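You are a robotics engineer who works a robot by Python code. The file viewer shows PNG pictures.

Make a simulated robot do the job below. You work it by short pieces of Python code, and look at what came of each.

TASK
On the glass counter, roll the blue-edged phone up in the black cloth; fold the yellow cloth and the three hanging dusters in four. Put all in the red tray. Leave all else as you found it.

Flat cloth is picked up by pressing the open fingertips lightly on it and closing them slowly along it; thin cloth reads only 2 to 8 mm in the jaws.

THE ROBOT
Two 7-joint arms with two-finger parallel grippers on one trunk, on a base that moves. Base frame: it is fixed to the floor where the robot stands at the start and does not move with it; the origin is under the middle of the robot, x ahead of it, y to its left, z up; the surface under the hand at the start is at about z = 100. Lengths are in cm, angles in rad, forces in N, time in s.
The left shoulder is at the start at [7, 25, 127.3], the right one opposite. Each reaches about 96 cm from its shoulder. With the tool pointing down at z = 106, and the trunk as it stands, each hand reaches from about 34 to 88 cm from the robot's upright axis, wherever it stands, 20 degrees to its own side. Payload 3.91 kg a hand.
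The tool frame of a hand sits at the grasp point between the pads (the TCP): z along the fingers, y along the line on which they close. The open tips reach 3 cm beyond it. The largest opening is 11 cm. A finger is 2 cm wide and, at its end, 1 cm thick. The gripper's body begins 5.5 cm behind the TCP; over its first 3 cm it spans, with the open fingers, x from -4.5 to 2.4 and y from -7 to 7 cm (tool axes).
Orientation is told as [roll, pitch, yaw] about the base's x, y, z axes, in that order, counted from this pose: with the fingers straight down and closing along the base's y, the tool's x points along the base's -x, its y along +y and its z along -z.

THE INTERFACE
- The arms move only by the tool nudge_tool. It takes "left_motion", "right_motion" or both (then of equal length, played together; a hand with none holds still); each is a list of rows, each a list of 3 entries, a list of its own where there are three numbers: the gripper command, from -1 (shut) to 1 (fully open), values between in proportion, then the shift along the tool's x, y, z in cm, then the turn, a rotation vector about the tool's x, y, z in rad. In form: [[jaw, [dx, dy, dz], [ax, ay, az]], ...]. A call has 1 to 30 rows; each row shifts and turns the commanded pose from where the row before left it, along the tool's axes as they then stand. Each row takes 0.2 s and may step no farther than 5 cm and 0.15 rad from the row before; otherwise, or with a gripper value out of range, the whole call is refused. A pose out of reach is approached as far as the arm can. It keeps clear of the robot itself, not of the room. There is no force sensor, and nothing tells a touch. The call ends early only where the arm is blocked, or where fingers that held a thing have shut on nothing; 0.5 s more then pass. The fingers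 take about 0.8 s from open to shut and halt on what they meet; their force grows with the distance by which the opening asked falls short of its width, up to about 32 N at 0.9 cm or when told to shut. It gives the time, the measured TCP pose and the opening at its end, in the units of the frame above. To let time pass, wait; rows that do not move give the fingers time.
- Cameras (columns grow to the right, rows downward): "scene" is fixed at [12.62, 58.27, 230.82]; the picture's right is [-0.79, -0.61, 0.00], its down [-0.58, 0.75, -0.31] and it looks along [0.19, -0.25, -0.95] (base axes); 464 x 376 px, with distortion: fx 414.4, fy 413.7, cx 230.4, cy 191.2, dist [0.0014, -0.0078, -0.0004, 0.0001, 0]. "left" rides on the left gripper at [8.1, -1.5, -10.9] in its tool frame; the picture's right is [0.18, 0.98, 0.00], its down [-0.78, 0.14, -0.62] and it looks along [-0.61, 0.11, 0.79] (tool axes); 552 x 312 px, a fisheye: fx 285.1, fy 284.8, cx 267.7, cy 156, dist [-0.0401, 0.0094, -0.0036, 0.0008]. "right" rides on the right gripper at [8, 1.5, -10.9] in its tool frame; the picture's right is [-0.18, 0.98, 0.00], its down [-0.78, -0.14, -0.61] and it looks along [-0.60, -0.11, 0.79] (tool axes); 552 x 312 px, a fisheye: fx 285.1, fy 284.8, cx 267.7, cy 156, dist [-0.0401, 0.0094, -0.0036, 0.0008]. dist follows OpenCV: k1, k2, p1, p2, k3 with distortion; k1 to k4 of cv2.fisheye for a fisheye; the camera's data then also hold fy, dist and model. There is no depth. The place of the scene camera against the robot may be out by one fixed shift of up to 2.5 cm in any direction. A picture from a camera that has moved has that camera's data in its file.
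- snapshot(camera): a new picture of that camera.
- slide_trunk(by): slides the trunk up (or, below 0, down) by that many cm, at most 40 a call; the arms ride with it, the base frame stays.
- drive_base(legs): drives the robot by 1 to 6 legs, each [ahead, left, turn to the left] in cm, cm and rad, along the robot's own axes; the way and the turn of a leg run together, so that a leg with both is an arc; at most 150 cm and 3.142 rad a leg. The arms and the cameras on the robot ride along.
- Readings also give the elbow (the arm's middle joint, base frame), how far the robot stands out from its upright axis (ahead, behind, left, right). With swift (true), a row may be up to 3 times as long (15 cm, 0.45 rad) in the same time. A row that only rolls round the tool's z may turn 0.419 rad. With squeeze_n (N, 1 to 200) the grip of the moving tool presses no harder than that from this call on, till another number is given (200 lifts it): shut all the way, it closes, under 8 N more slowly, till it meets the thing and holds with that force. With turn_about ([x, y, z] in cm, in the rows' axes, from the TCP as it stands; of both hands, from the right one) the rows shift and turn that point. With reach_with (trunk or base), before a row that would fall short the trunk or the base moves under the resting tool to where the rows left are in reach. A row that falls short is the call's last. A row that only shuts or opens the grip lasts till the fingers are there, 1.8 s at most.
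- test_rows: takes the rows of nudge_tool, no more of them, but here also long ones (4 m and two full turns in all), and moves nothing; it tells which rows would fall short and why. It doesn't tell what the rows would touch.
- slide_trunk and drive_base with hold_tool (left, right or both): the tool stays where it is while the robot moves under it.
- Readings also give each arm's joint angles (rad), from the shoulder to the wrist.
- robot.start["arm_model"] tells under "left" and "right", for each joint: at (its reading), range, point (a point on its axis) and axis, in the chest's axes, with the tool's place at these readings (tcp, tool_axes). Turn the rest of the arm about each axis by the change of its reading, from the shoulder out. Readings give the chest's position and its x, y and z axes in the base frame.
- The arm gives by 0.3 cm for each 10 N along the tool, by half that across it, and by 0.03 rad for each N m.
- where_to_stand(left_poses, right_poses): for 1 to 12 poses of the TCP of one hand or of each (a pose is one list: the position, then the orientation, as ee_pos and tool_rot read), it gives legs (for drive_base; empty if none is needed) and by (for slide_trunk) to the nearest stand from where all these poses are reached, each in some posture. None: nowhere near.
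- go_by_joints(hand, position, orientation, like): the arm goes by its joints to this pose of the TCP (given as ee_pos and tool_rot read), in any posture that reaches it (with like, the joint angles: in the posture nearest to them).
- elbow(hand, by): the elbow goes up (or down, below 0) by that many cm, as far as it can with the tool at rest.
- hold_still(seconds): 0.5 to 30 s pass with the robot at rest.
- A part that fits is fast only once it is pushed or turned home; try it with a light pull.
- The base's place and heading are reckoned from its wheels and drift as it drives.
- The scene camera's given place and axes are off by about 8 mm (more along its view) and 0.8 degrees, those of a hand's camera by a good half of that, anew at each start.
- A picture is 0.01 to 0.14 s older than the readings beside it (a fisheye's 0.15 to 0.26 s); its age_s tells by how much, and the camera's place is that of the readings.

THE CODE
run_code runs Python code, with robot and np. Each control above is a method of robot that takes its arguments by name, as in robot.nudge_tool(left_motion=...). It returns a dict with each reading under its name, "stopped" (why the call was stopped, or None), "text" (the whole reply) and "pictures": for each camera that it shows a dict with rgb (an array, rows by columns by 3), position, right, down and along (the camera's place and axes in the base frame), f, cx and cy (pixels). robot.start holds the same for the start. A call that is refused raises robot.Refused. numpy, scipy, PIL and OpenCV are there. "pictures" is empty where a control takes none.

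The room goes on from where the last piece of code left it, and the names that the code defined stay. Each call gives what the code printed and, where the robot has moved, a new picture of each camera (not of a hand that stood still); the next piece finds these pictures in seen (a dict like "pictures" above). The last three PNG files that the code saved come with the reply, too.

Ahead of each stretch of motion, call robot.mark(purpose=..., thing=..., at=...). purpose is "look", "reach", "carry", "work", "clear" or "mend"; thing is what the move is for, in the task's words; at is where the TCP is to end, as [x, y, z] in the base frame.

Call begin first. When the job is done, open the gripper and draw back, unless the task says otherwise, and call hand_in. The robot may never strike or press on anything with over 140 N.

Request:
begin()

```text
The code runs in /workdir/runs/start0.
time: 0.0
left_ee_pos: [38.13, 18.57, 121.6]
left_tool_rot: [0.0, -0.002, 0.002]
left_opening: 10.99
left_joint angles: [1.843, 0.89, -1.414, 2.334, 1.946, -1.71, 1.487]
left_elbow: [32.69, 54.8, 134.79]
right_ee_pos: [45.11, -21.97, 114.6]
right_tool_rot: [0.009, -0.002, 0.002]
right_opening: 10.99
right_joint angles: [1.618, 0.955, -1.429, 2.208, -1.442, 1.689, -1.88]
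right_elbow: [31.7, -56.51, 128.8]
trunk travel left (down, up): [-70.8, 23.2]
robot x, y, heading: [0.07, -0.02, 0.002]
stands out: [50.0, 29.0, 62.0, 64.0]
chest position: [0.44, -0.0, 127.28]
chest axes: [[1.0, 0.0, -0.0033], [0.0, 1.0, 0.0001], [0.0033, -0.0001, 1.0]]
at 0 s; pictures: scene, right, left
```

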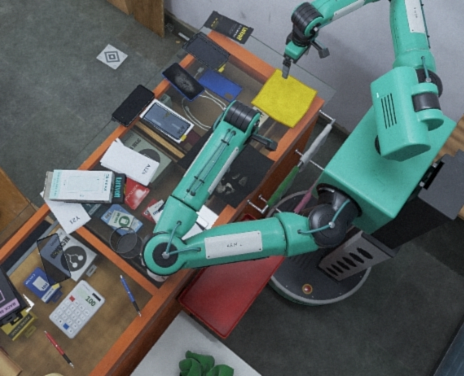

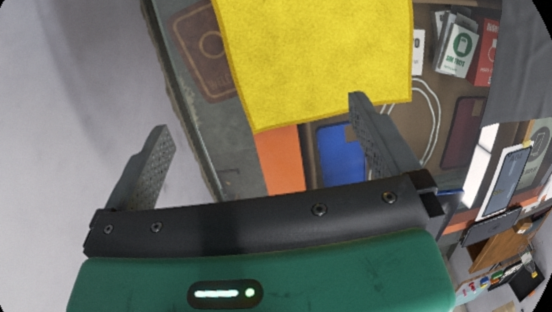

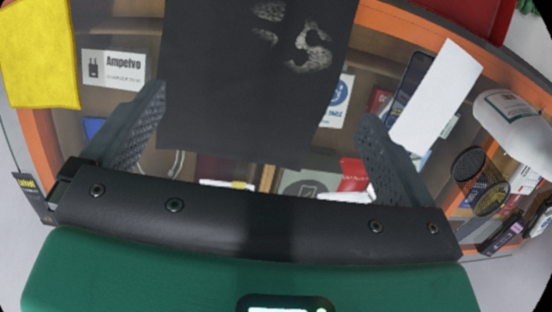

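```python
import cv2, json
from PIL import Image
print(robot.start.keys())
for k,v in robot.start['pictures'].items():
    print(k,{a:(b if a!='rgb' else b.shape) for a,b in v.items()})
print(robot.start['arm_model'])
def up(img,name,s=3,box=None):
    if box is not None:
        x0,y0,x1,y1=box; img=img[y0:y1,x0:x1]
    Image.fromarray(img).resize((int(img.shape[1]*s),int(img.shape[0]*s)),Image.BICUBIC).save(name)
P=robot.start['pictures']
up(P['scene']['rgb'],'s.png',3)
up(P['left']['rgb'],'l.png',2.5)
up(P['right']['rgb'],'r.png',2.5)
```

```text
dict_keys(['stopped', 'text', 'time', 'left_ee_pos', 'left_tool_rot', 'left_opening', 'left_joint angles', 'left_elbow', 'right_ee_pos', 'right_tool_rot', 'right_opening', 'right_joint angles', 'right_elbow', 'trunk travel left (down, up)', 'robot x, y, heading', 'stands out', 'chest position', 'chest axes', 'pictures', 'arm_model'])
scene {'position': array([ 12.62,  58.27, 230.82]), 'right': array([-0.7898, -0.6134,  0.    ]), 'down': array([-0.5823,  0.7497, -0.3144]), 'along': array([ 0.1928, -0.2483, -0.9493]), 'f': 414.4, 'cx': 230.4, 'cy': 191.2, 'fy': 413.7, 'dist': array([ 0.0014, -0.0078, -0.0004,  0.0001,  0.    ]), 'model': 'radial', 'age_s': 0.119, 'rgb': (376, 464, 3)}
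right {'position': array([ 37.03, -20.58, 125.46]), 'right': array([0.1746, 0.9846, 0.0071]), 'down': array([ 0.7759, -0.1421,  0.6147]), 'along': array([ 0.6063, -0.1018, -0.7887]), 'f': 285.1, 'cx': 267.7, 'cy': 156.0, 'fy': 284.8, 'dist': array([-0.0401,  0.0094, -0.0036,  0.0008]), 'model': 'fisheye', 'age_s': 0.224, 'rgb': (312, 552, 3)}
left {'position': array([ 30.1 ,  17.08, 132.45]), 'right': array([-0.1805,  0.9836, -0.002 ]), 'down': array([0.7738, 0.1433, 0.617 ]), 'along': array([ 0.6071,  0.1099, -0.7871]), 'f': 285.1, 'cx': 267.7, 'cy': 156.0, 'fy': 284.8, 'dist': array([-0.0401,  0.0094, -0.0036,  0.0008]), 'model': 'fisheye', 'age_s': 0.235, 'rgb': (312, 552, 3)}
{'left': {'at': [1.84237, 0.88977, -1.41372, 2.33438, 1.94639, -1.7106, 1.48615], 'range': [[-1.15192, 2.96706], [-0.40143, 2.56563], [-2.56563, 2.56563], [0.03491, 2.51327], [-2.86234, 2.86234], [-2.00713, 2.00713], [-3.00197, 3.00197]], 'point': [[6.58, 17.45, 0.05], [6.58, 25.01, 0.05], [13.85, 34.33, 2.1], [32.21, 54.84, 7.6], [35.04, 43.43, 10.02], [37.15, 18.61, 13.57], [37.2, 18.6, 8.07]], 'axis': [[0.0, -1.0, 0.0001], [-0.2714, 0.0001, 0.9625], [-0.606, -0.7769, -0.1708], [0.385, -0.0986, -0.9176], [-0.0838, 0.9864, -0.1411], [-0.9963, -0.0859, -0.0091], [-0.0092, 0.001, 1.0]], 'slides': [False, False, False, False, False, False, False], 'tcp': [37.32, 18.59, -5.43], 'tool_axes': [[-1.0, -0.0014, -0.0092], [-0.0014, 1.0, -0.001], [0.0092, -0.001, -1.0]]}, 'right': {'at': [1.61862, 0.954, -1.4296, 2.20837, -1.44199, 1.68983, -1.87955], 'range': [[-1.15192, 2.96706], [-0.40143, 2.56563], [-2.56563, 2.56563], [0.03491, 2.51327], [-2.86234, 2.86234], [-2.00713, 2.00713], [-3.00197, 3.00197]], 'point': [[6.58, -17.43, 0.06], [6.58, -24.99, 0.06], [13.51, -34.78, 0.41], [31.28, -56.47, 1.61],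 [36.69, -45.91, 3.39], [44.21, -22.11, 6.62], [44.25, -22.07, 1.12]], 'axis': [[0.0, -1.0, 0.0001], [0.0511, -0.0001, -0.9987], [0.5776, -0.8158, 0.0296], [-0.1653, -0.0813, 0.9829], [0.2985, 0.9457, 0.1285], [-0.9534, 0.3016, -0.0048], [0.0075, 0.0079, -0.9999]], 'slides': [False, False, False, False, False, False, False], 'tcp': [44.35, -21.96, -12.37], 'tool_axes': [[-1.0, -0.0024, -0.0075], [-0.0025, 1.0, 0.0079], [0.0075, 0.0079, -0.9999]]}}
at 0 s; pictures: s.png, l.png, r.png
```

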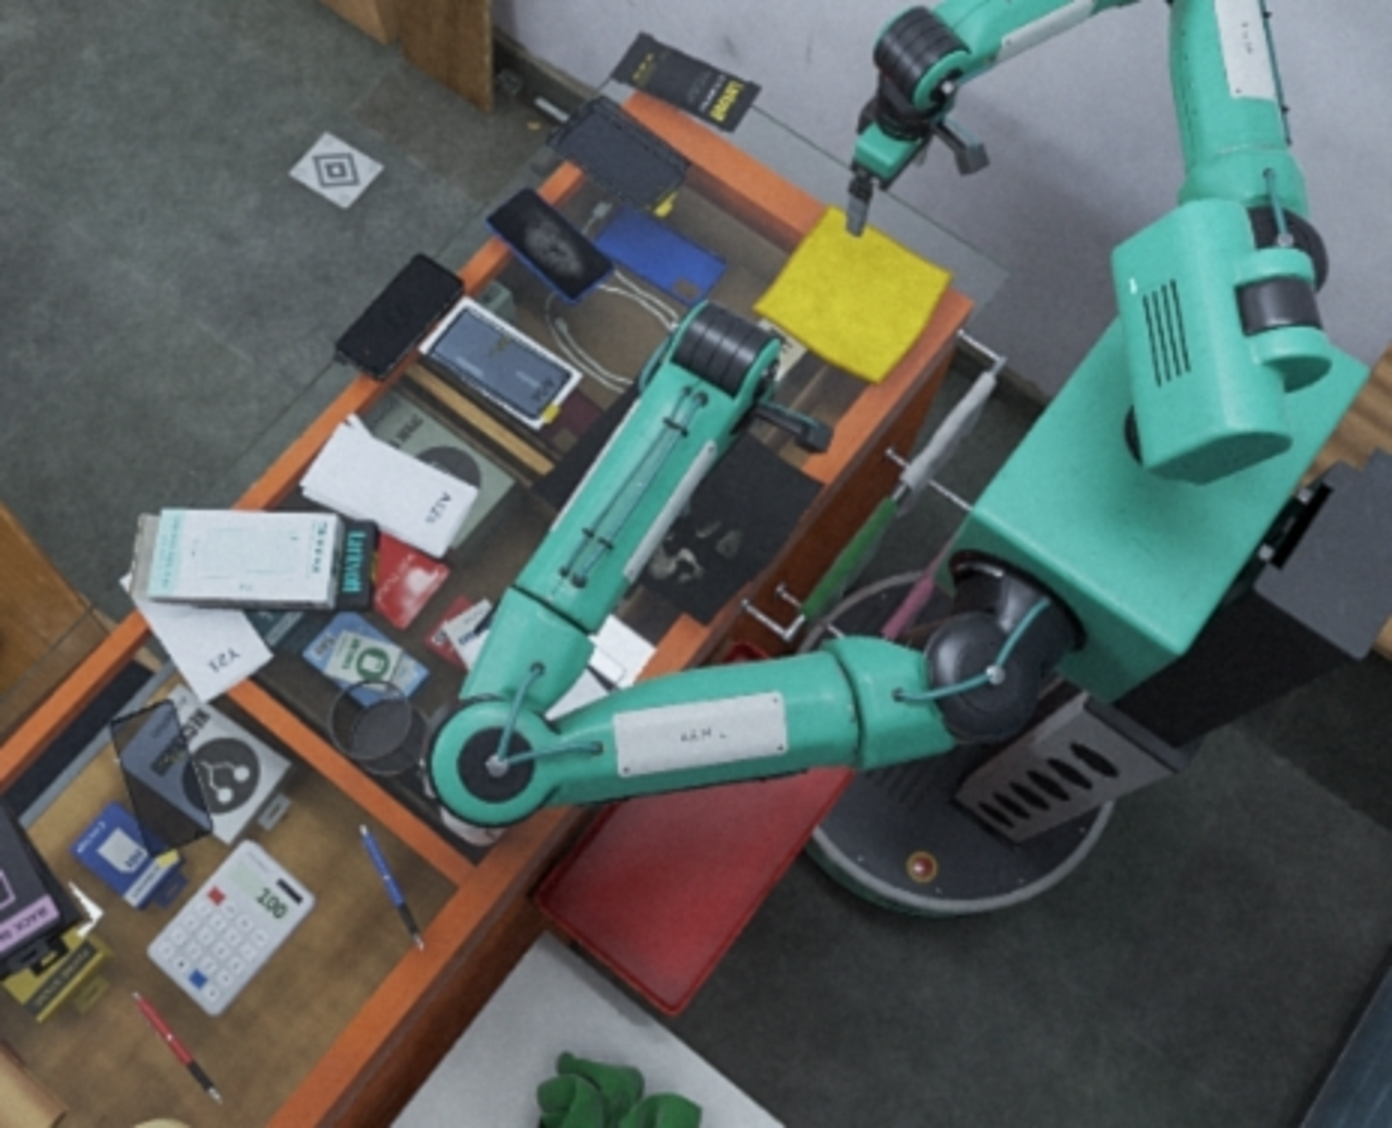

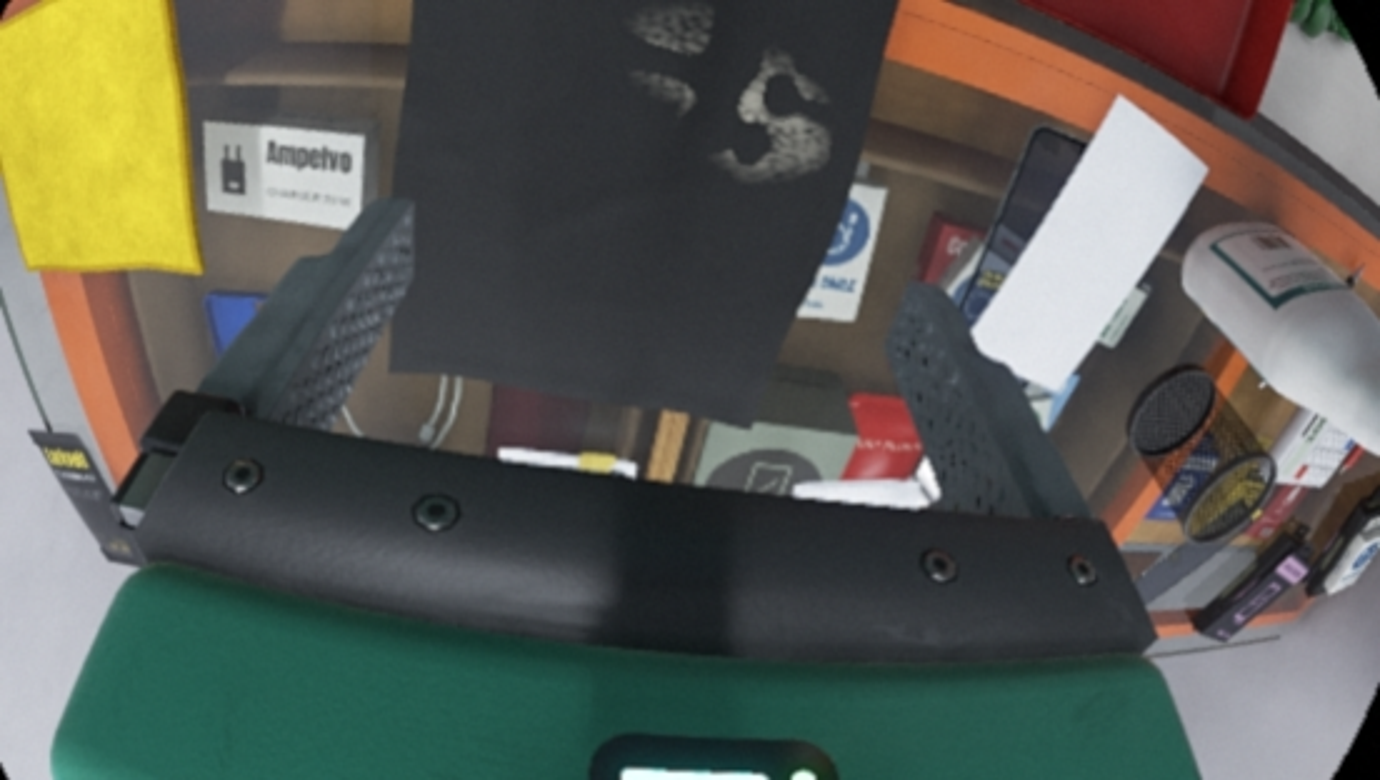

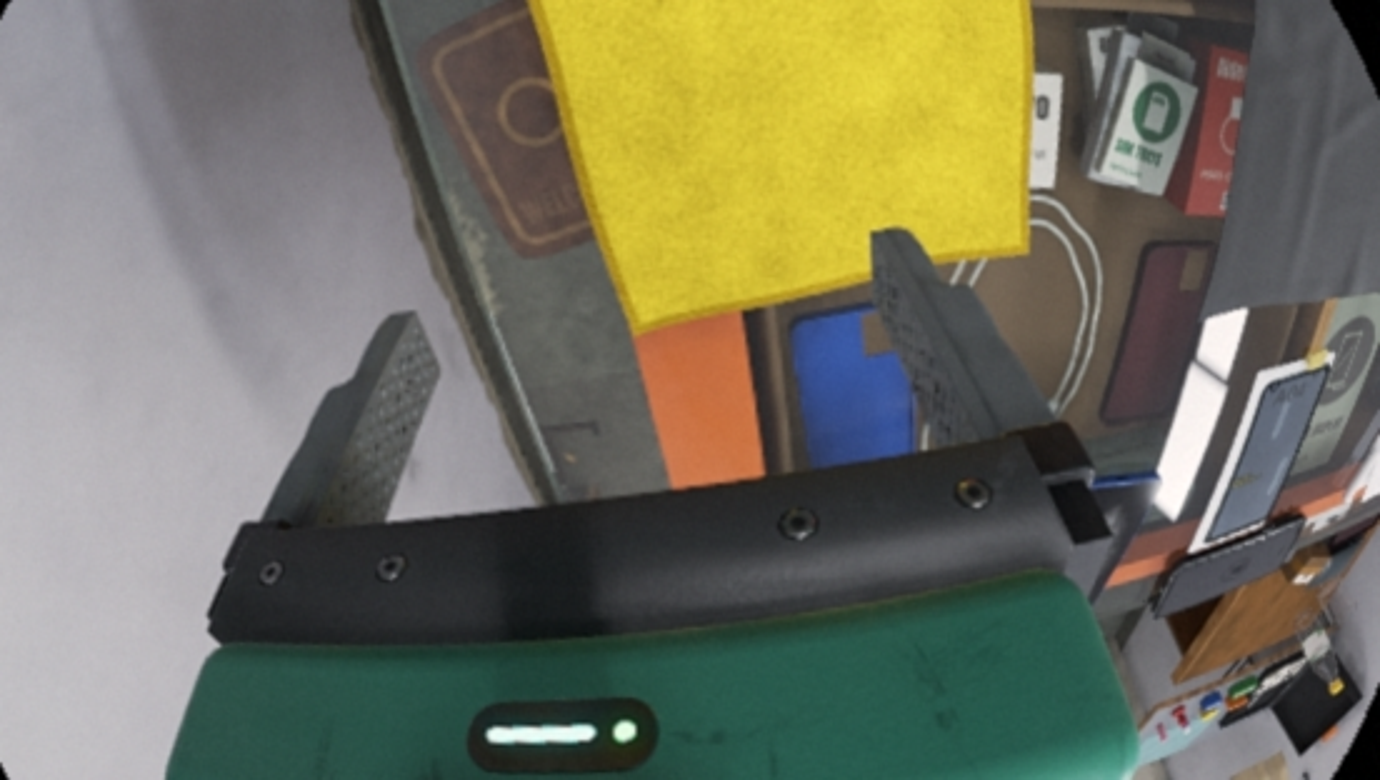

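```python
from scipy.spatial.transform import Rotation as Rot
def ray(c,u,v):
    K=np.array([[c['f'],0,c['cx']],[0,c['fy'],c['cy']],[0,0,1.]])
    p=np.array([[[u,v]]],float)
    if c['model']=='fisheye': q=cv2.fisheye.undistortPoints(p,K,np.array(c['dist']))[0,0]
    else: q=cv2.undistortPoints(p,K,np.array(c['dist']))[0,0]
    d=q[0]*np.array(c['right'])+q[1]*np.array(c['down'])+np.array(c['along'])
    return d/np.linalg.norm(d)
def onz(c,u,v,z):
    d=ray(c,u,v); o=np.array(c['position']); return o+d*(z-o[2])/d[2]
def onx(c,u,v,x):
    d=ray(c,u,v); o=np.array(c['position']); return o+d*(x-o[0])/d[0]
def proj(c,Pts):
    Pts=np.atleast_2d(np.array(Pts,float))-np.array(c['position'])
    X=Pts@np.array(c['right']);Y=Pts@np.array(c['down']);Z=Pts@np.array(c['along'])
    d=c['dist']
    if c['model']=='fisheye':
        r=np.hypot(X,Y)+1e-9; th=np.arctan2(r,Z)
        td=th*(1+d[0]*th**2+d[1]*th**4+d[2]*th**6+d[3]*th**8)
        x=X/r*td;y=Y/r*td
        x[th>1.5]=1e3
    else:
        a=X/Z;b=Y/Z;r2=a*a+b*b;k=1+d[0]*r2+d[1]*r2**2+d[4]*r2**3
        x=a*k+2*d[2]*a*b+d[3]*(r2+2*a*a);y=b*k+d[2]*(r2+2*b*b)+2*d[3]*a*b
    return np.stack([c['f']*x+c['cx'],c['fy']*y+c['cy']],1)
def tri(*obs):
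    A=np.zeros((3,3));b=np.zeros(3);L=[]
    for c,u,v in obs:
        d=ray(c,u,v);o=np.array(c['position']);M=np.eye(3)-np.outer(d,d);A+=M;b+=M@o;L.append((M,o))
    p=np.linalg.solve(A,b)
    return p.round(2),[round(float(np.linalg.norm(M@(p-o))),2) for M,o in L]
def top(c,z,xr,yr,name=None,s=12,grid=5,gain=1.0):
    # image up = +x, image left = +y
    xs=np.arange(xr[1],xr[0],-1/s); ys=np.arange(yr[1],yr[0],-1/s)
    Y,X=np.meshgrid(ys,xs)
    uv=proj(c,np.stack([X.ravel(),Y.ravel(),np.full(X.size,z)],1)).astype(np.float32)
    im=cv2.remap(c['rgb'],uv[:,0].reshape(X.shape),uv[:,1].reshape(X.shape),cv2.INTER_CUBIC)
    if gain!=1: im=(255*(im/255.)**(1/gain)).astype(np.uint8)
    im=np.ascontiguousarray(im)
    if grid:
        ov=im.copy()
        for x in np.arange(np.ceil(xr[0]/grid)*grid,xr[1],grid):
            r=int(round((xr[1]-x)*s)); cv2.line(ov,(0,r),(im.shape[1],r),(0,255,255),1)
        for y in np.arange(np.ceil(yr[0]/grid)*grid,yr[1],grid):
            r=int(round((yr[1]-y)*s)); cv2.line(ov,(r,0),(r,im.shape[0]),(0,255,255),1)
        im=cv2.addWeighted(im,.75,ov,.25,0)
        for x in np.arange(np.ceil(xr[0]/grid)*grid,xr[1],grid):
            cv2.putText(im,'%g'%x,(2,int((xr[1]-x)*s)-2),0,.45,(255,0,255),1)
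        for y in np.arange(np.ceil(yr[0]/grid)*grid,yr[1],grid):
            cv2.putText(im,'%g'%y,(int((yr[1]-y)*s)+2,12),0,.45,(255,0,255),1)
    if name: Image.fromarray(im).save(name)
    return im
S0=P['scene'];L0=P['left'];R0=P['right']
top(S0,100,(0,95),(-40,90),'s.png',s=10)
top(L0,100,(20,80),(-35,60),'l.png',s=14)
up(S0['rgb'],'z.png',8,(225,95,365,235))
```

```text
at 0 s; pictures: s.png, l.png, z.png
```

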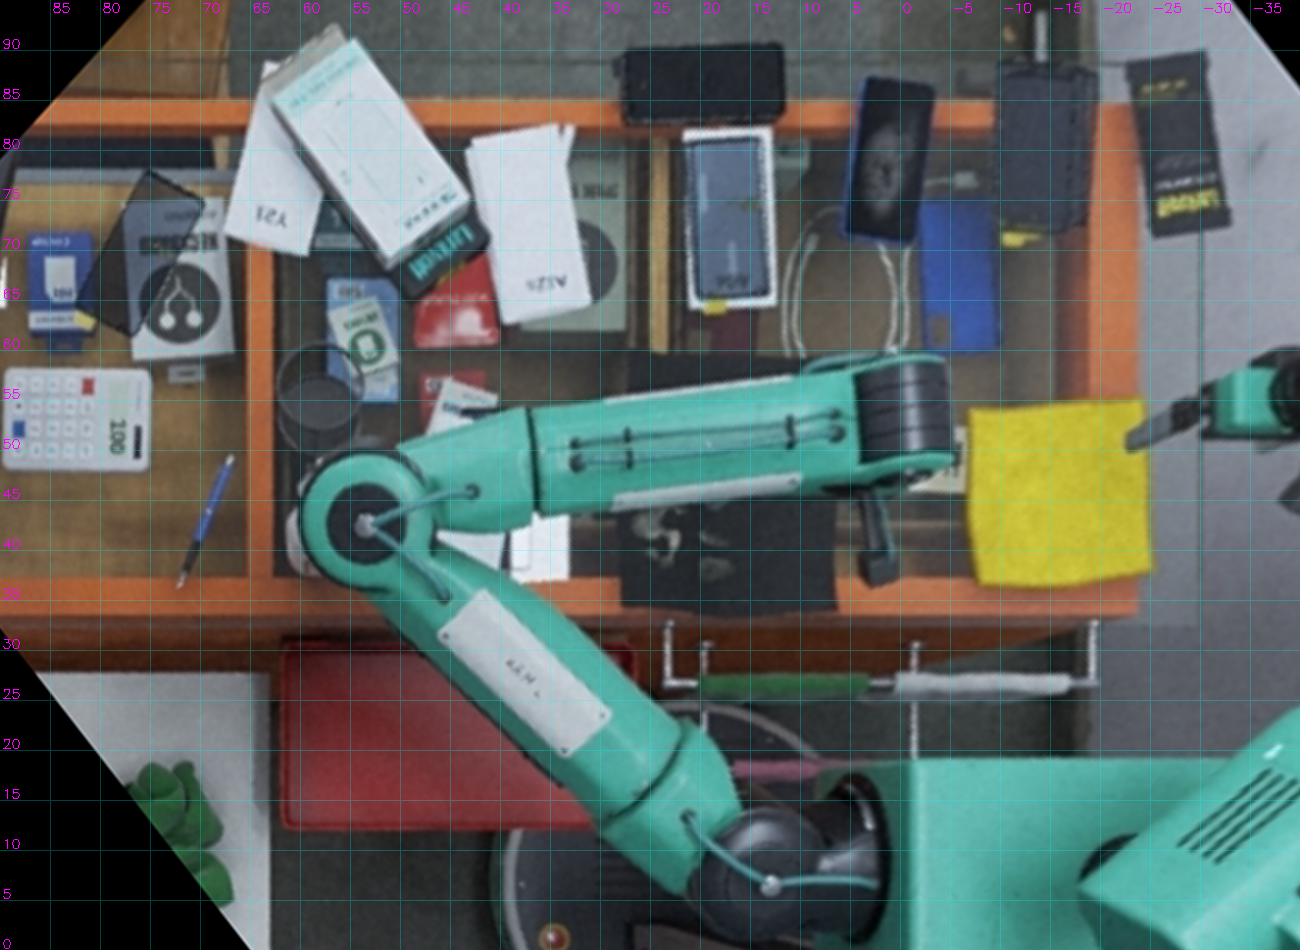

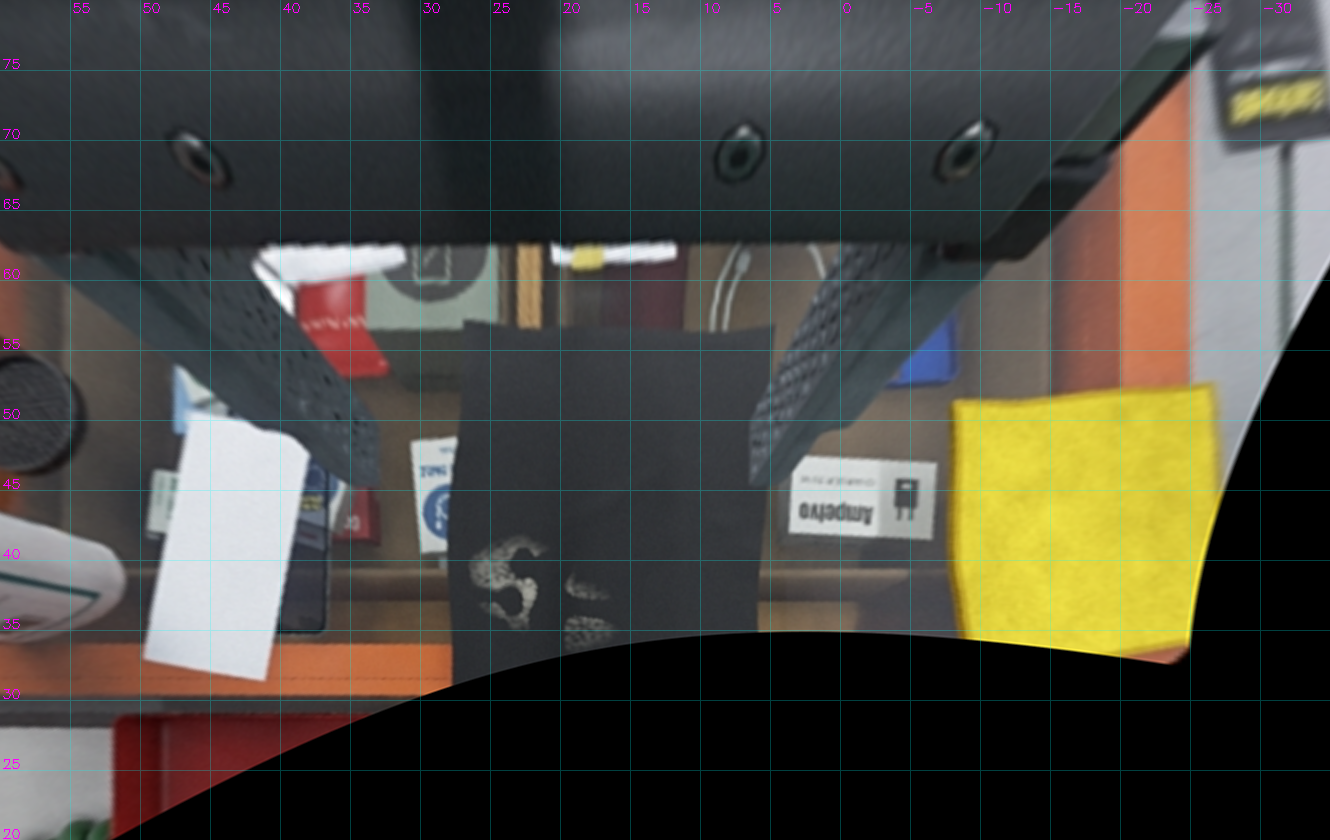

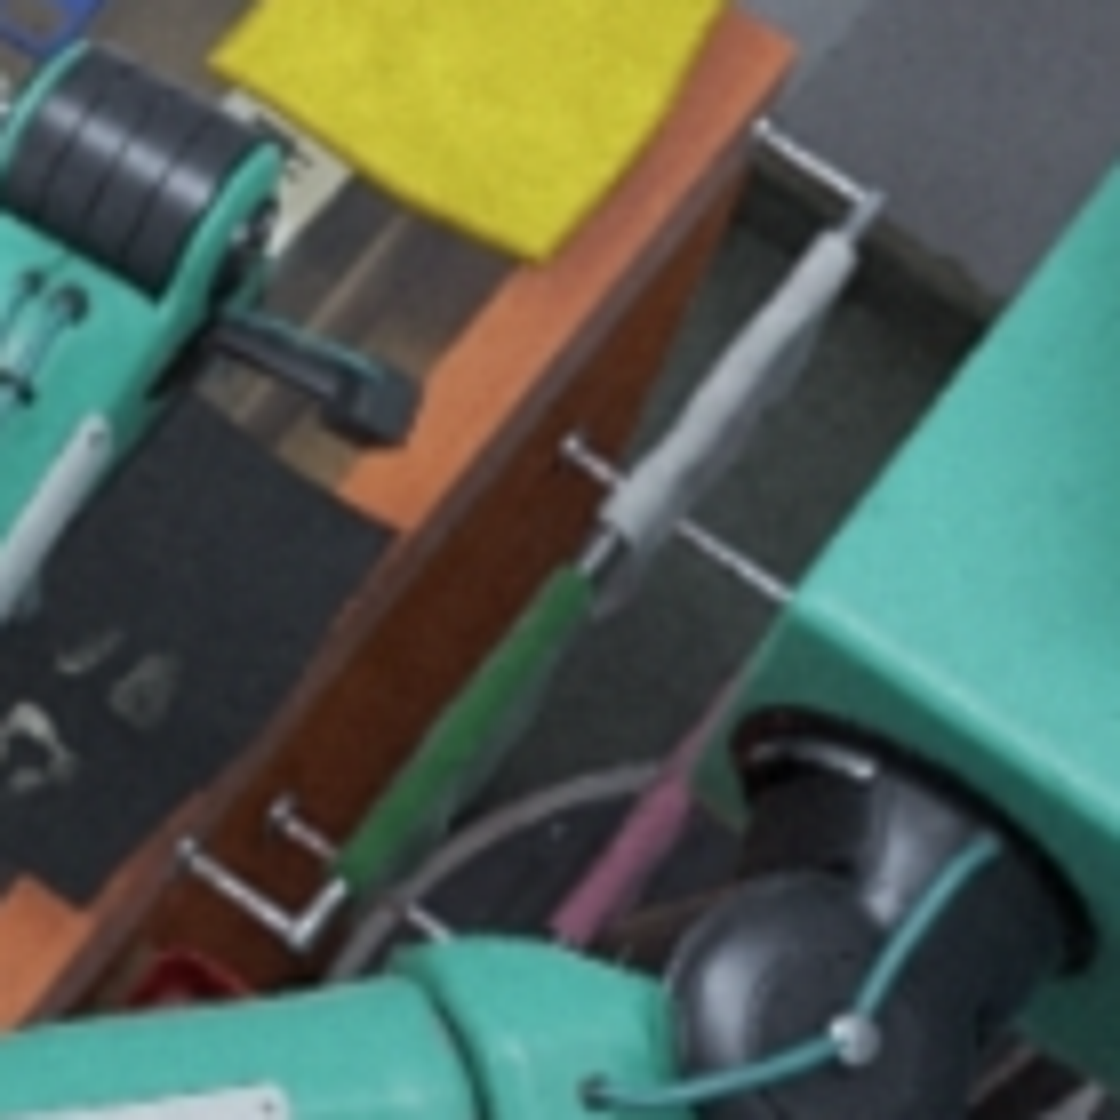

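```python
def q(U,V,s,x0=0,y0=0): return ((U+.5)/s-.5+x0,(V+.5)/s-.5+y0)
pts={'yFR':((637,335),(27,268),(830,205)),'yFL':((1028,252),(202,274),(753,308)),'bFR':((1203,316),(390,371),None)}
for k,(r,l,s) in pts.items():
    print(k,tri((R0,*q(*r,2.5)),(L0,*q(*l,2.5))),onz(R0,*q(*r,2.5),100).round(2),onz(L0,*q(*l,2.5),100).round(2), None if s is None else onz(S0,*q(*s,3),100).round(2))
top(R0,100,(25,95),(-40,40),'r.png',s=14)
top(S0,0,(-90,110),(-90,130),'s.png',s=5,grid=10,gain=1.5)
up(S0['rgb'],'z.png',9,(100,0,260,140))
```

```text
yFR (array([ 51.73, -24.41, 101.8 ]), [0.41, 0.41]) [ 53.37 -24.73 100.  ] [ 52.47 -26.54 100.  ] [ 55.22 -24.2  100.  ]
yFL (array([ 51.19,  -7.58, 100.72]), [0.2, 0.2]) [ 51.84  -7.13 100.  ] [ 51.42  -8.07 100.  ] [ 54.05  -6.9  100.  ]
bFR (array([ 56.66,   4.81, 100.08]), [0.01, 0.01]) [ 56.74   4.9  100.  ] [ 56.71   4.79 100.  ] None
at 0 s; pictures: r.png, s.png, z.png
```

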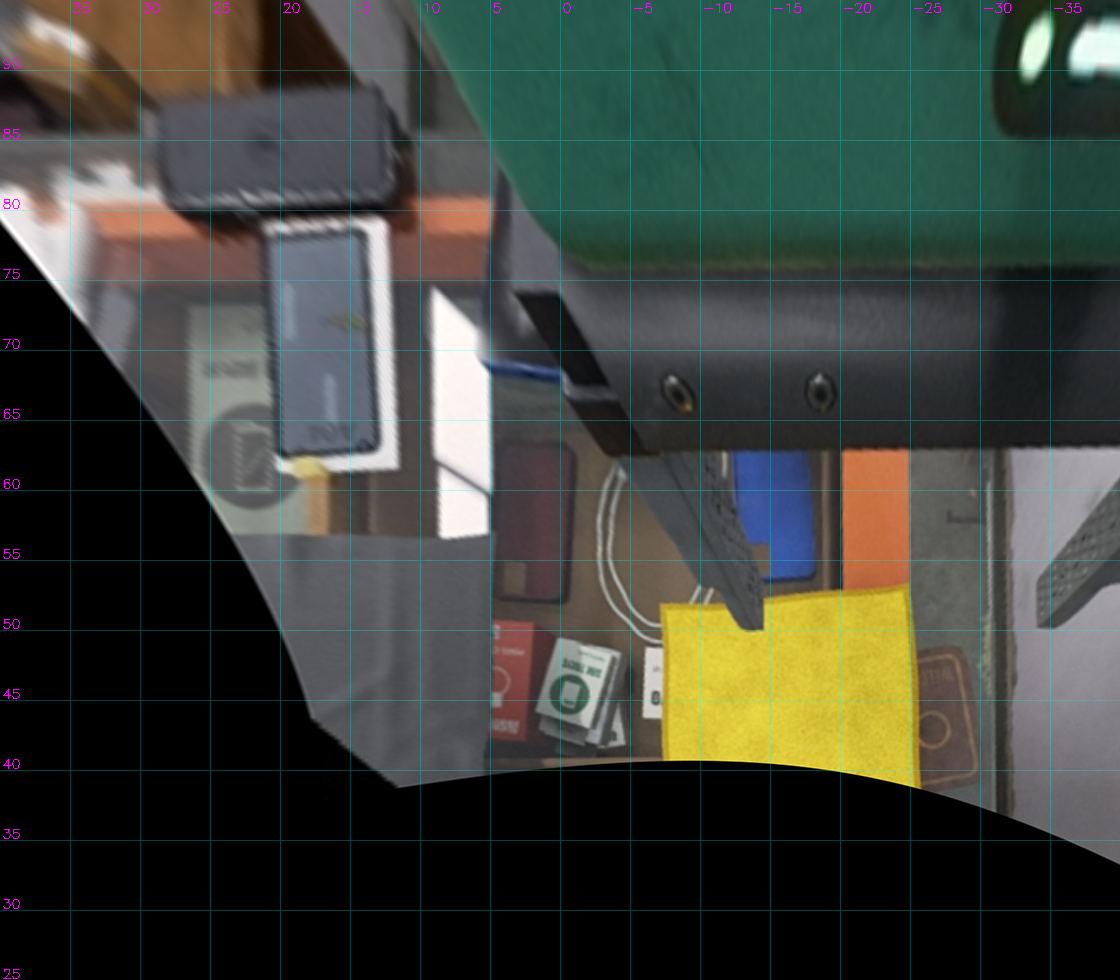

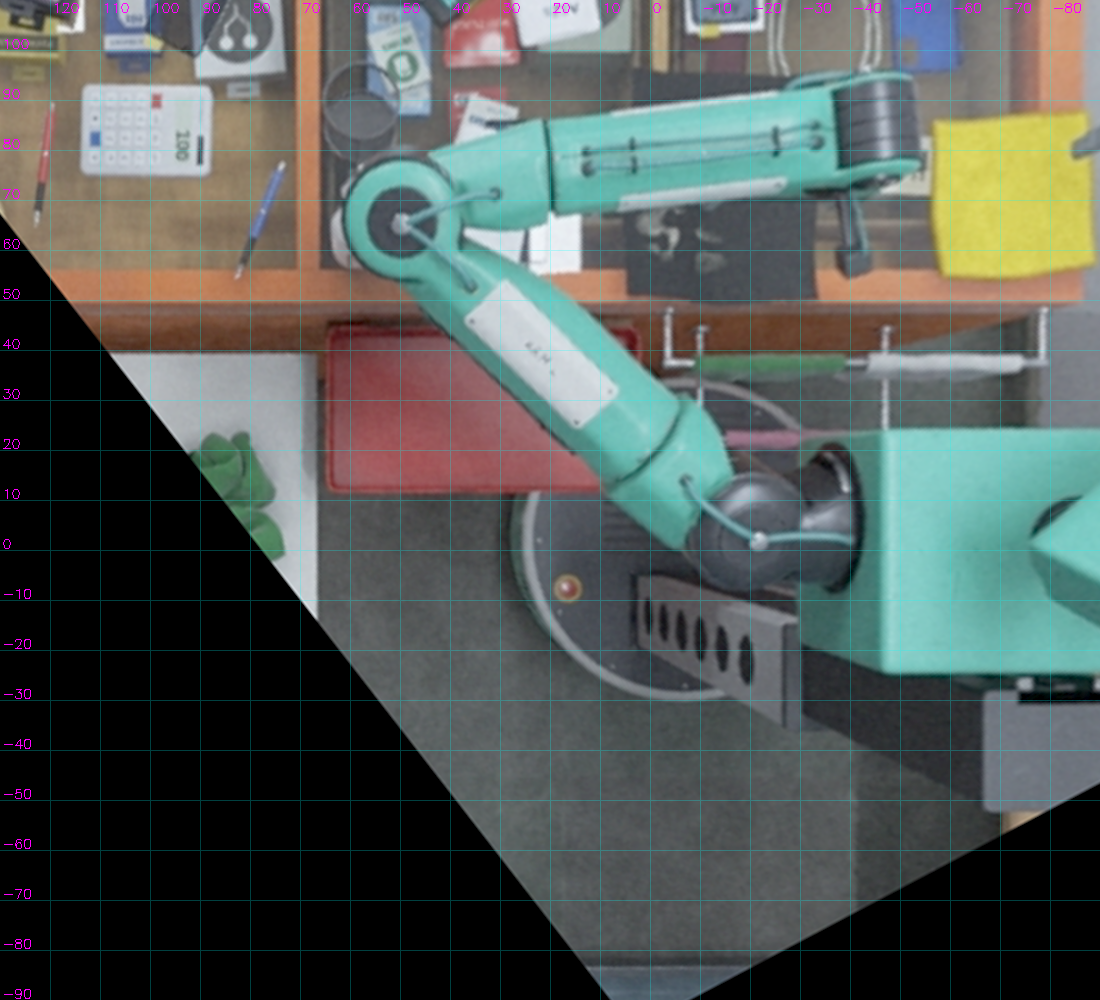

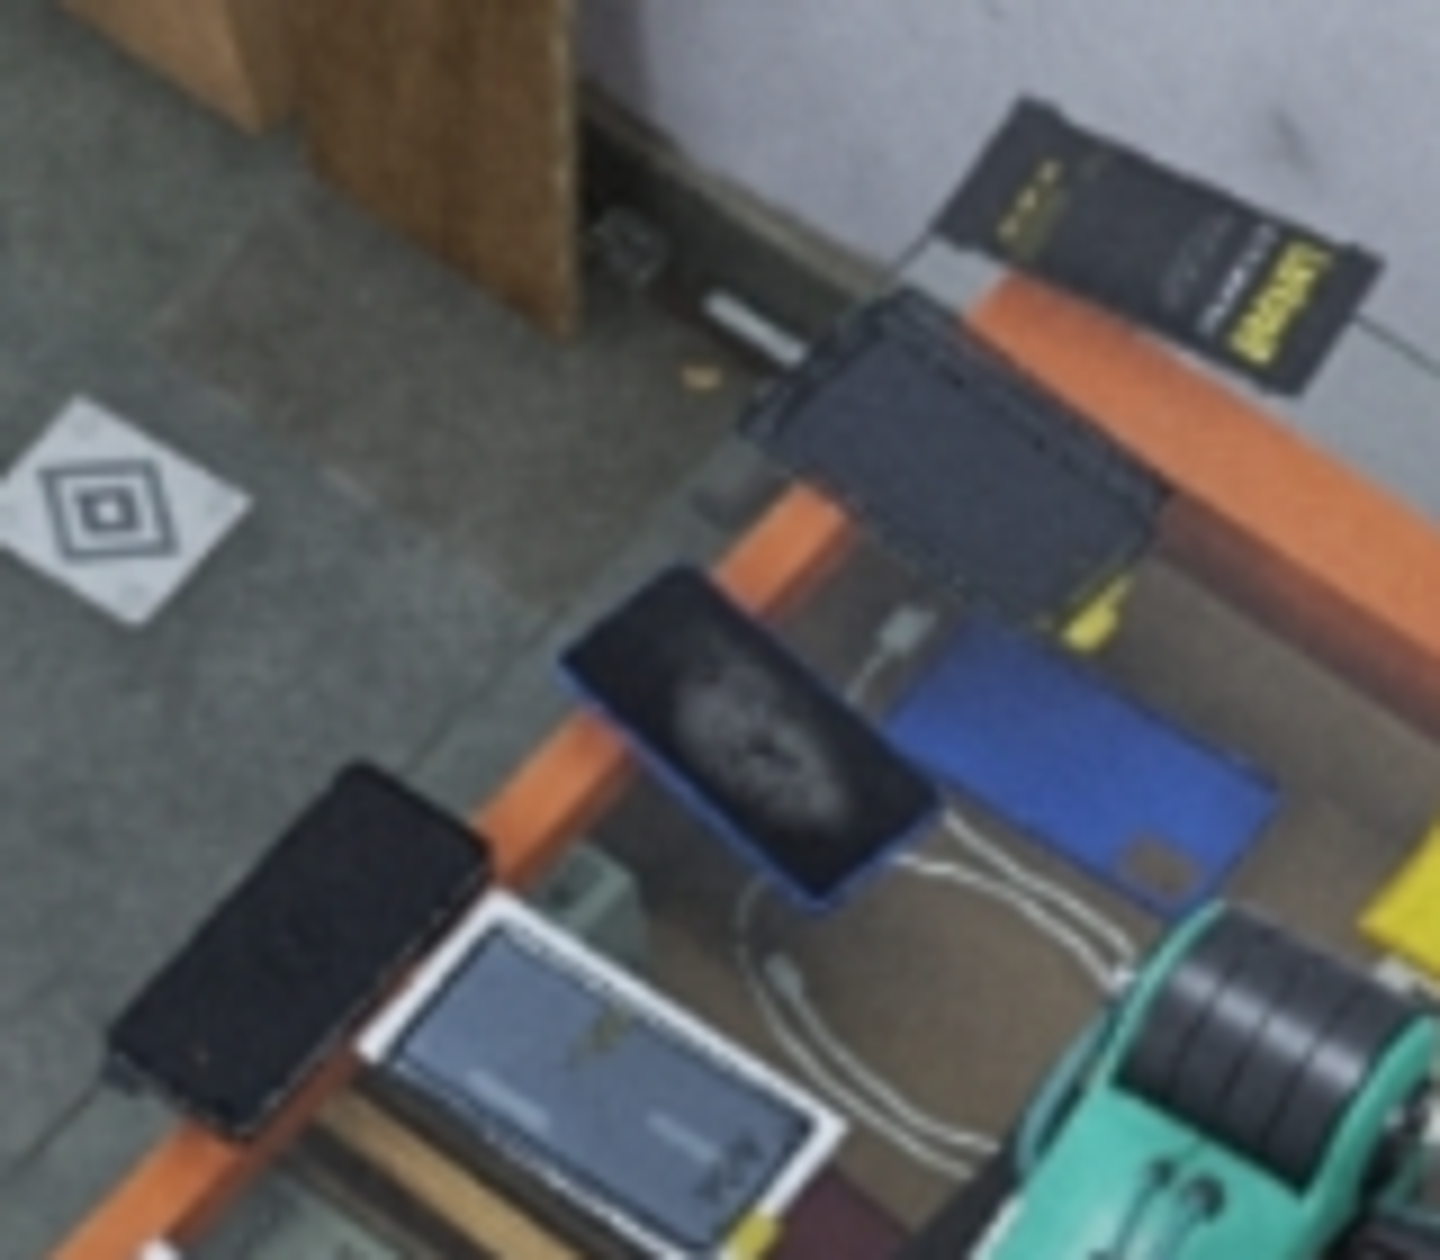

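```python
ims=[robot.snapshot(camera='scene')['pictures']['scene']['rgb'].astype(float) for i in range(6)]
av=np.mean(ims,0); 
def gam(im,g=1.5): return (255*(np.clip(im,0,255)/255.)**(1/g)).astype(np.uint8)
up(gam(av,1.6),'z.png',5,(330,60,464,376))
for z in (0,40,75,100): print(z,[onz(S0,*q(U,V,3),z).round(1) for U,V in [(1390,345),(1335,420),(1320,450),(1385,655)]])
print('wall R cam',[onz(R0,*q(U,V,2.5),0).round(1) for U,V in [(380,20),(450,240),(555,490)]])
print('wall S cam',[onz(S0,*q(U,V,3),0).round(1) for U,V in [(500,55),(580,110),(990,385),(1035,415)]])
up(gam(av,1.3),'s.png',3)
```

```text
0 [array([ -24.4, -131.1,    0. ]), array([ -23.7, -108.8,    0. ]), array([ -24.5, -101. ,   -0. ]), array([-55.3, -70.6,   0. ])]
40 [array([-18. , -98.3,  40. ]), array([-17.4, -79.8,  40. ]), array([-18.1, -73.4,  40. ]), array([-43.5, -48.3,  40. ])]
75 [array([-12.4, -69.6,  75. ]), array([-11.9, -54.5,  75. ]), array([-12.4, -49.2,  75. ]), array([-33.2, -28.7,  75. ])]
100 [array([ -8.4, -49.1, 100. ]), array([ -7.9, -36.4, 100. ]), array([ -8.4, -32. , 100. ]), array([-25.9, -14.8, 100. ])]
wall R cam [array([ 40.7, -73.3,   0. ]), array([ 87.8, -73.4,   0. ]), array([159.8, -71.2,  -0. ])]
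wall S cam [array([170.3, -73.6,   0. ]), array([146.4, -73.1,   0. ]), array([ 36.3, -72.3,   0. ]), array([ 25.3, -72.2,   0. ])]
at 0 s; pictures: z.png, s.png
```

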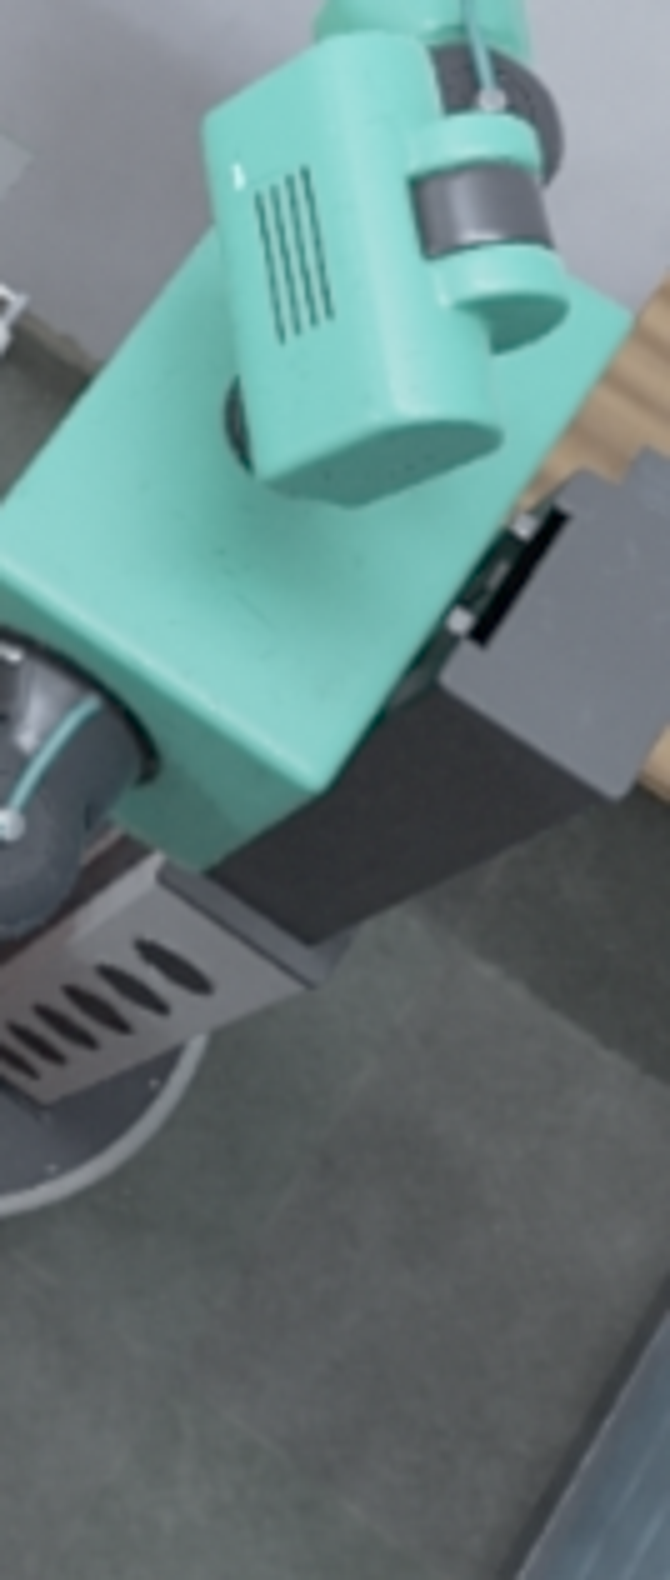

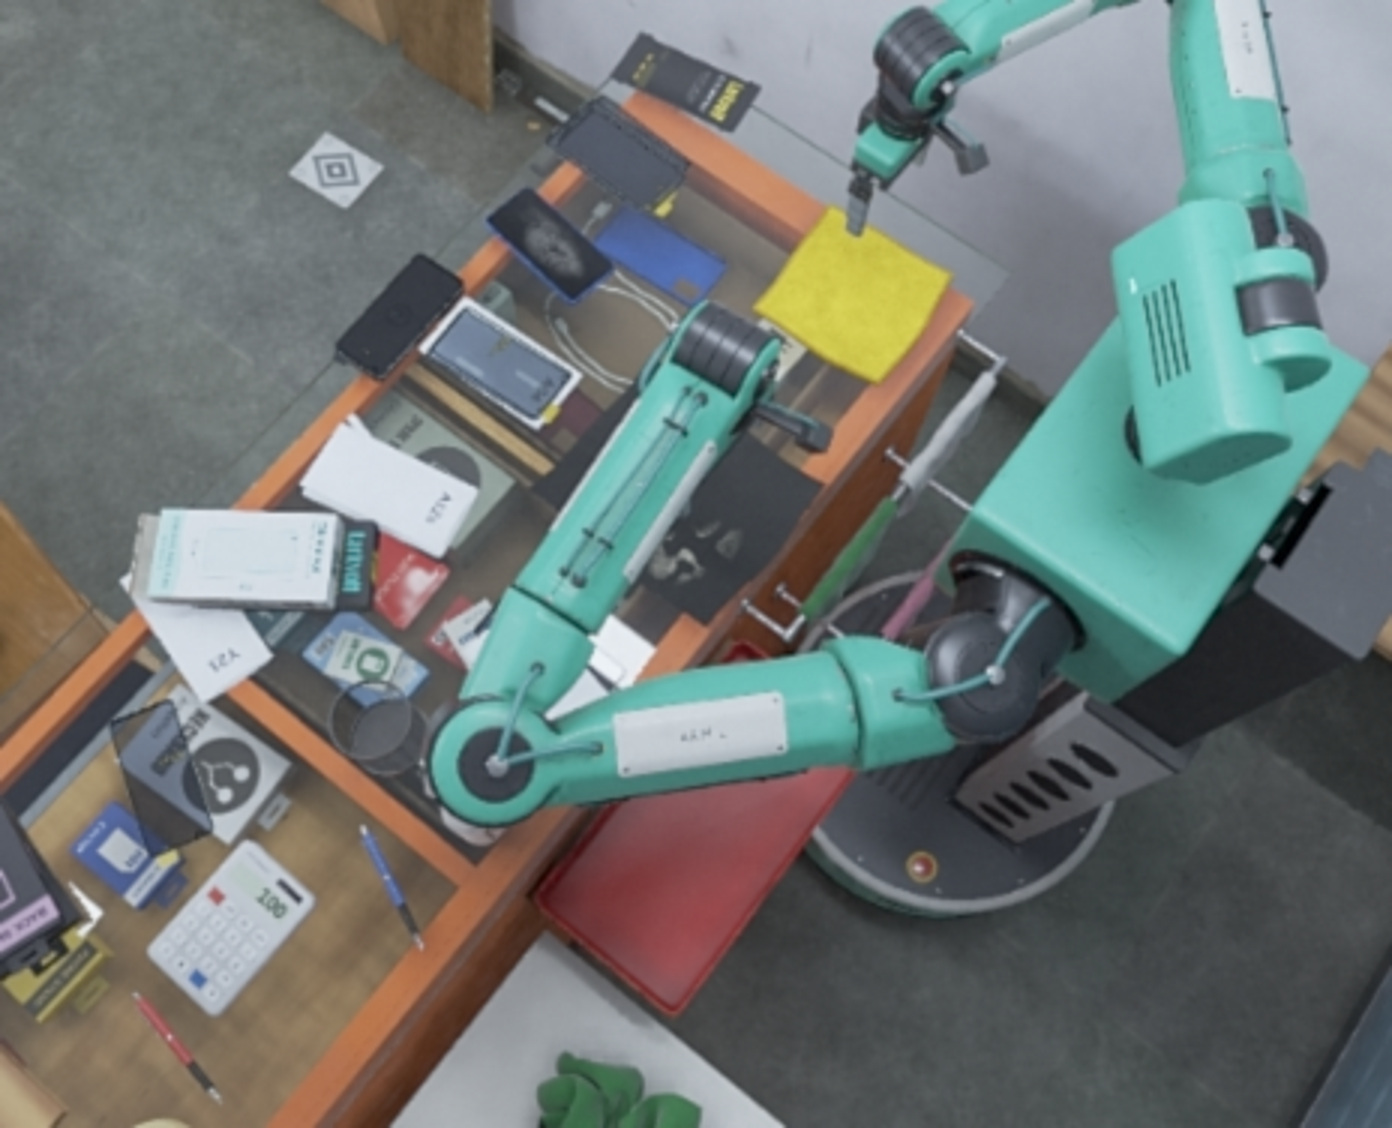

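```python
from scipy.spatial.transform import Slerp
from scipy.interpolate import PchipInterpolator
RB=np.diag([-1.,1,-1])
def Rm(roll=0,pitch=0,yaw=0): return Rot.from_euler('xyz',[roll,pitch,yaw]).as_matrix()@RB
def rpy(R): return Rot.from_matrix(R@RB).as_euler('xyz')
D=np.pi/180
def jaw(w): return float(np.clip(w/11*2-1,-1,1))
last=robot.start
cmd={h:[np.array(last[h+'_ee_pos'],float),Rm(*last[h+'_tool_rot']),11.0] for h in('left','right')}
def sync(h,r=None):
    r=r or last
    cmd[h][0]=np.array(r[h+'_ee_pos'],float);cmd[h][1]=Rm(*r[h+'_tool_rot'])
def rows_of(h,poses,start=None):
    p,R,_=start or cmd[h]; out=[]
    for p2,R2,w in poses:
        out.append([jaw(w),[float(a) for a in R.T@(np.array(p2)-p)],[float(a) for a in Rot.from_matrix(R.T@R2).as_rotvec()]])
        p,R=np.array(p2,float),R2
    return out
def curve(start,wps,n=None,v=4.0,w=0.12,ease=True):
    # smooth path through waypoints (p,R,opening); None keeps the value before
    K=[list(start)]
    for a in wps: K.append([np.array(a[0],float) if a[0] is not None else K[-1][0], a[1] if a[1] is not None else K[-1][1], a[2] if a[2] is not None else K[-1][2]])
    d=[max(np.linalg.norm(b[0]-a[0])/v,Rot.from_matrix(a[1].T@b[1]).magnitude()/w,1e-3) for a,b in zip(K,K[1:])]
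    t=np.r_[0,np.cumsum(d)]
    fp=PchipInterpolator(t,np.array([k[0] for k in K])); sl=Slerp(t,Rot.from_matrix(np.array([k[1] for k in K])))
    m=n or max(1,int(np.ceil(t[-1]))+(1 if ease else 0))
    while True:
        sp=np.ones(m)
        if ease and m>=4: sp[0]=sp[-1]=.5
        s=np.minimum(np.cumsum(sp)/sp.sum()*t[-1],t[-1])
        out=[(fp(x),sl(x).as_matrix(),float(np.interp(x,t,[k[2] for k in K]))) for x in s]
        rr=rows_of(None,out,start)
        if n or (max(np.linalg.norm(r[1]) for r in rr)<4.9 and max(np.linalg.norm(r[2]) for r in rr)<.148): return out
        m+=1
def plan(left=None,right=None,**k):
    a=curve(cmd['left'],left,**k) if left else None; b=curve(cmd['right'],right,**k) if right else None
    if a and b and 'n' not in k:
        n=max(len(a),len(b)); a=curve(cmd['left'],left,n=n,**k); b=curve(cmd['right'],right,n=n,**k)
    return a,b
def show(r):
    for h in('left','right'):
        print(h,'cmd',cmd[h][0].round(2),'meas',r[h+'_ee_pos'],np.round(np.array(r[h+'_tool_rot'])/D,1),'open',r[h+'_opening'],'elb',r[h+'_elbow'],'q',np.round(r[h+'_joint angles'],2))
    print('t',r['time'],'stopped',r['stopped'],'base',r['robot x, y, heading'],'chest z',r['chest position'][2],'out',r['stands out'])
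def play(a=None,b=None,quiet=False,**kw):
    global last
    n=len(a or b)
    for i in range(0,n,30):
        k={}
        if a: k['left_motion']=rows_of('left',a[i:i+30])
        if b: k['right_motion']=rows_of('right',b[i:i+30])
        last=robot.nudge_tool(**k,**kw)
        if a: cmd['left']=list(a[i:i+30][-1])
        if b: cmd['right']=list(b[i:i+30][-1])
        if last['stopped']: print('STOPPED',last['text']); break
    if not quiet: show(last)
    return last
def test(a=None,b=None):
    k={}
    if a: k['left_motion']=rows_of('left',a[:30])
    if b: k['right_motion']=rows_of('right',b[:30])
    r=robot.test_rows(**k); print(r['text']); return r
def snap(c,n=1):
    ps=[robot.snapshot(camera=c)['pictures'][c] for i in range(n)]
    p=dict(ps[-1]); p['rgb']=np.mean([x['rgb'] for x in ps],0).round().astype(np.uint8); return p
SOFF=np.array([-2.7,-0.8,0])
def scn(n=4):
    p=snap('scene',n); p['position']=np.array(p['position'])+SOFF; return p
S1=scn(6)
cs=[onz(S1,*q(U,V,9,100,0),101) for U,V in [(553,655),(688,555),(945,790),(818,900)]]
print(np.round(cs,2),np.mean(cs,0)); a=(cs[0]+cs[1]-cs[2]-cs[3])/2; print(np.linalg.norm(a),np.degrees(np.arctan2(a[1],a[0])),np.linalg.norm(cs[0]-cs[1]))
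a,b=plan(right=[((66,-4,114),Rm(yaw=-6*D),11),((75.5,0.5,104),None,None)])
r=test(None,b); print(r.keys())
print('bottle',onz(L0,*q(1225,270,2.5),100),[onz(L0,*q(1375,400,2.5),z).round(1) for z in(105,110,115)])
```

```text
[[ 84.32   2.93 101.  ]
 [ 83.08  -4.07 101.  ]
 [ 67.82  -1.92 101.  ]
 [ 68.64   5.05 101.  ]] [ 75.96432567   0.49485918 101.        ]
15.616426910244984 -7.872698232214501 7.109433975673741
every row is in reach
dict_keys(['stopped', 'text', 'every row is in reach', 'pictures'])
bottle [ 38.64173205  55.48944698 100.        ] [array([ 41.6,  78.3, 105. ]), array([ 39.5,  67.1, 110. ]), array([ 37.4,  56. , 115. ])]
at 0 s; pictures: scene
```

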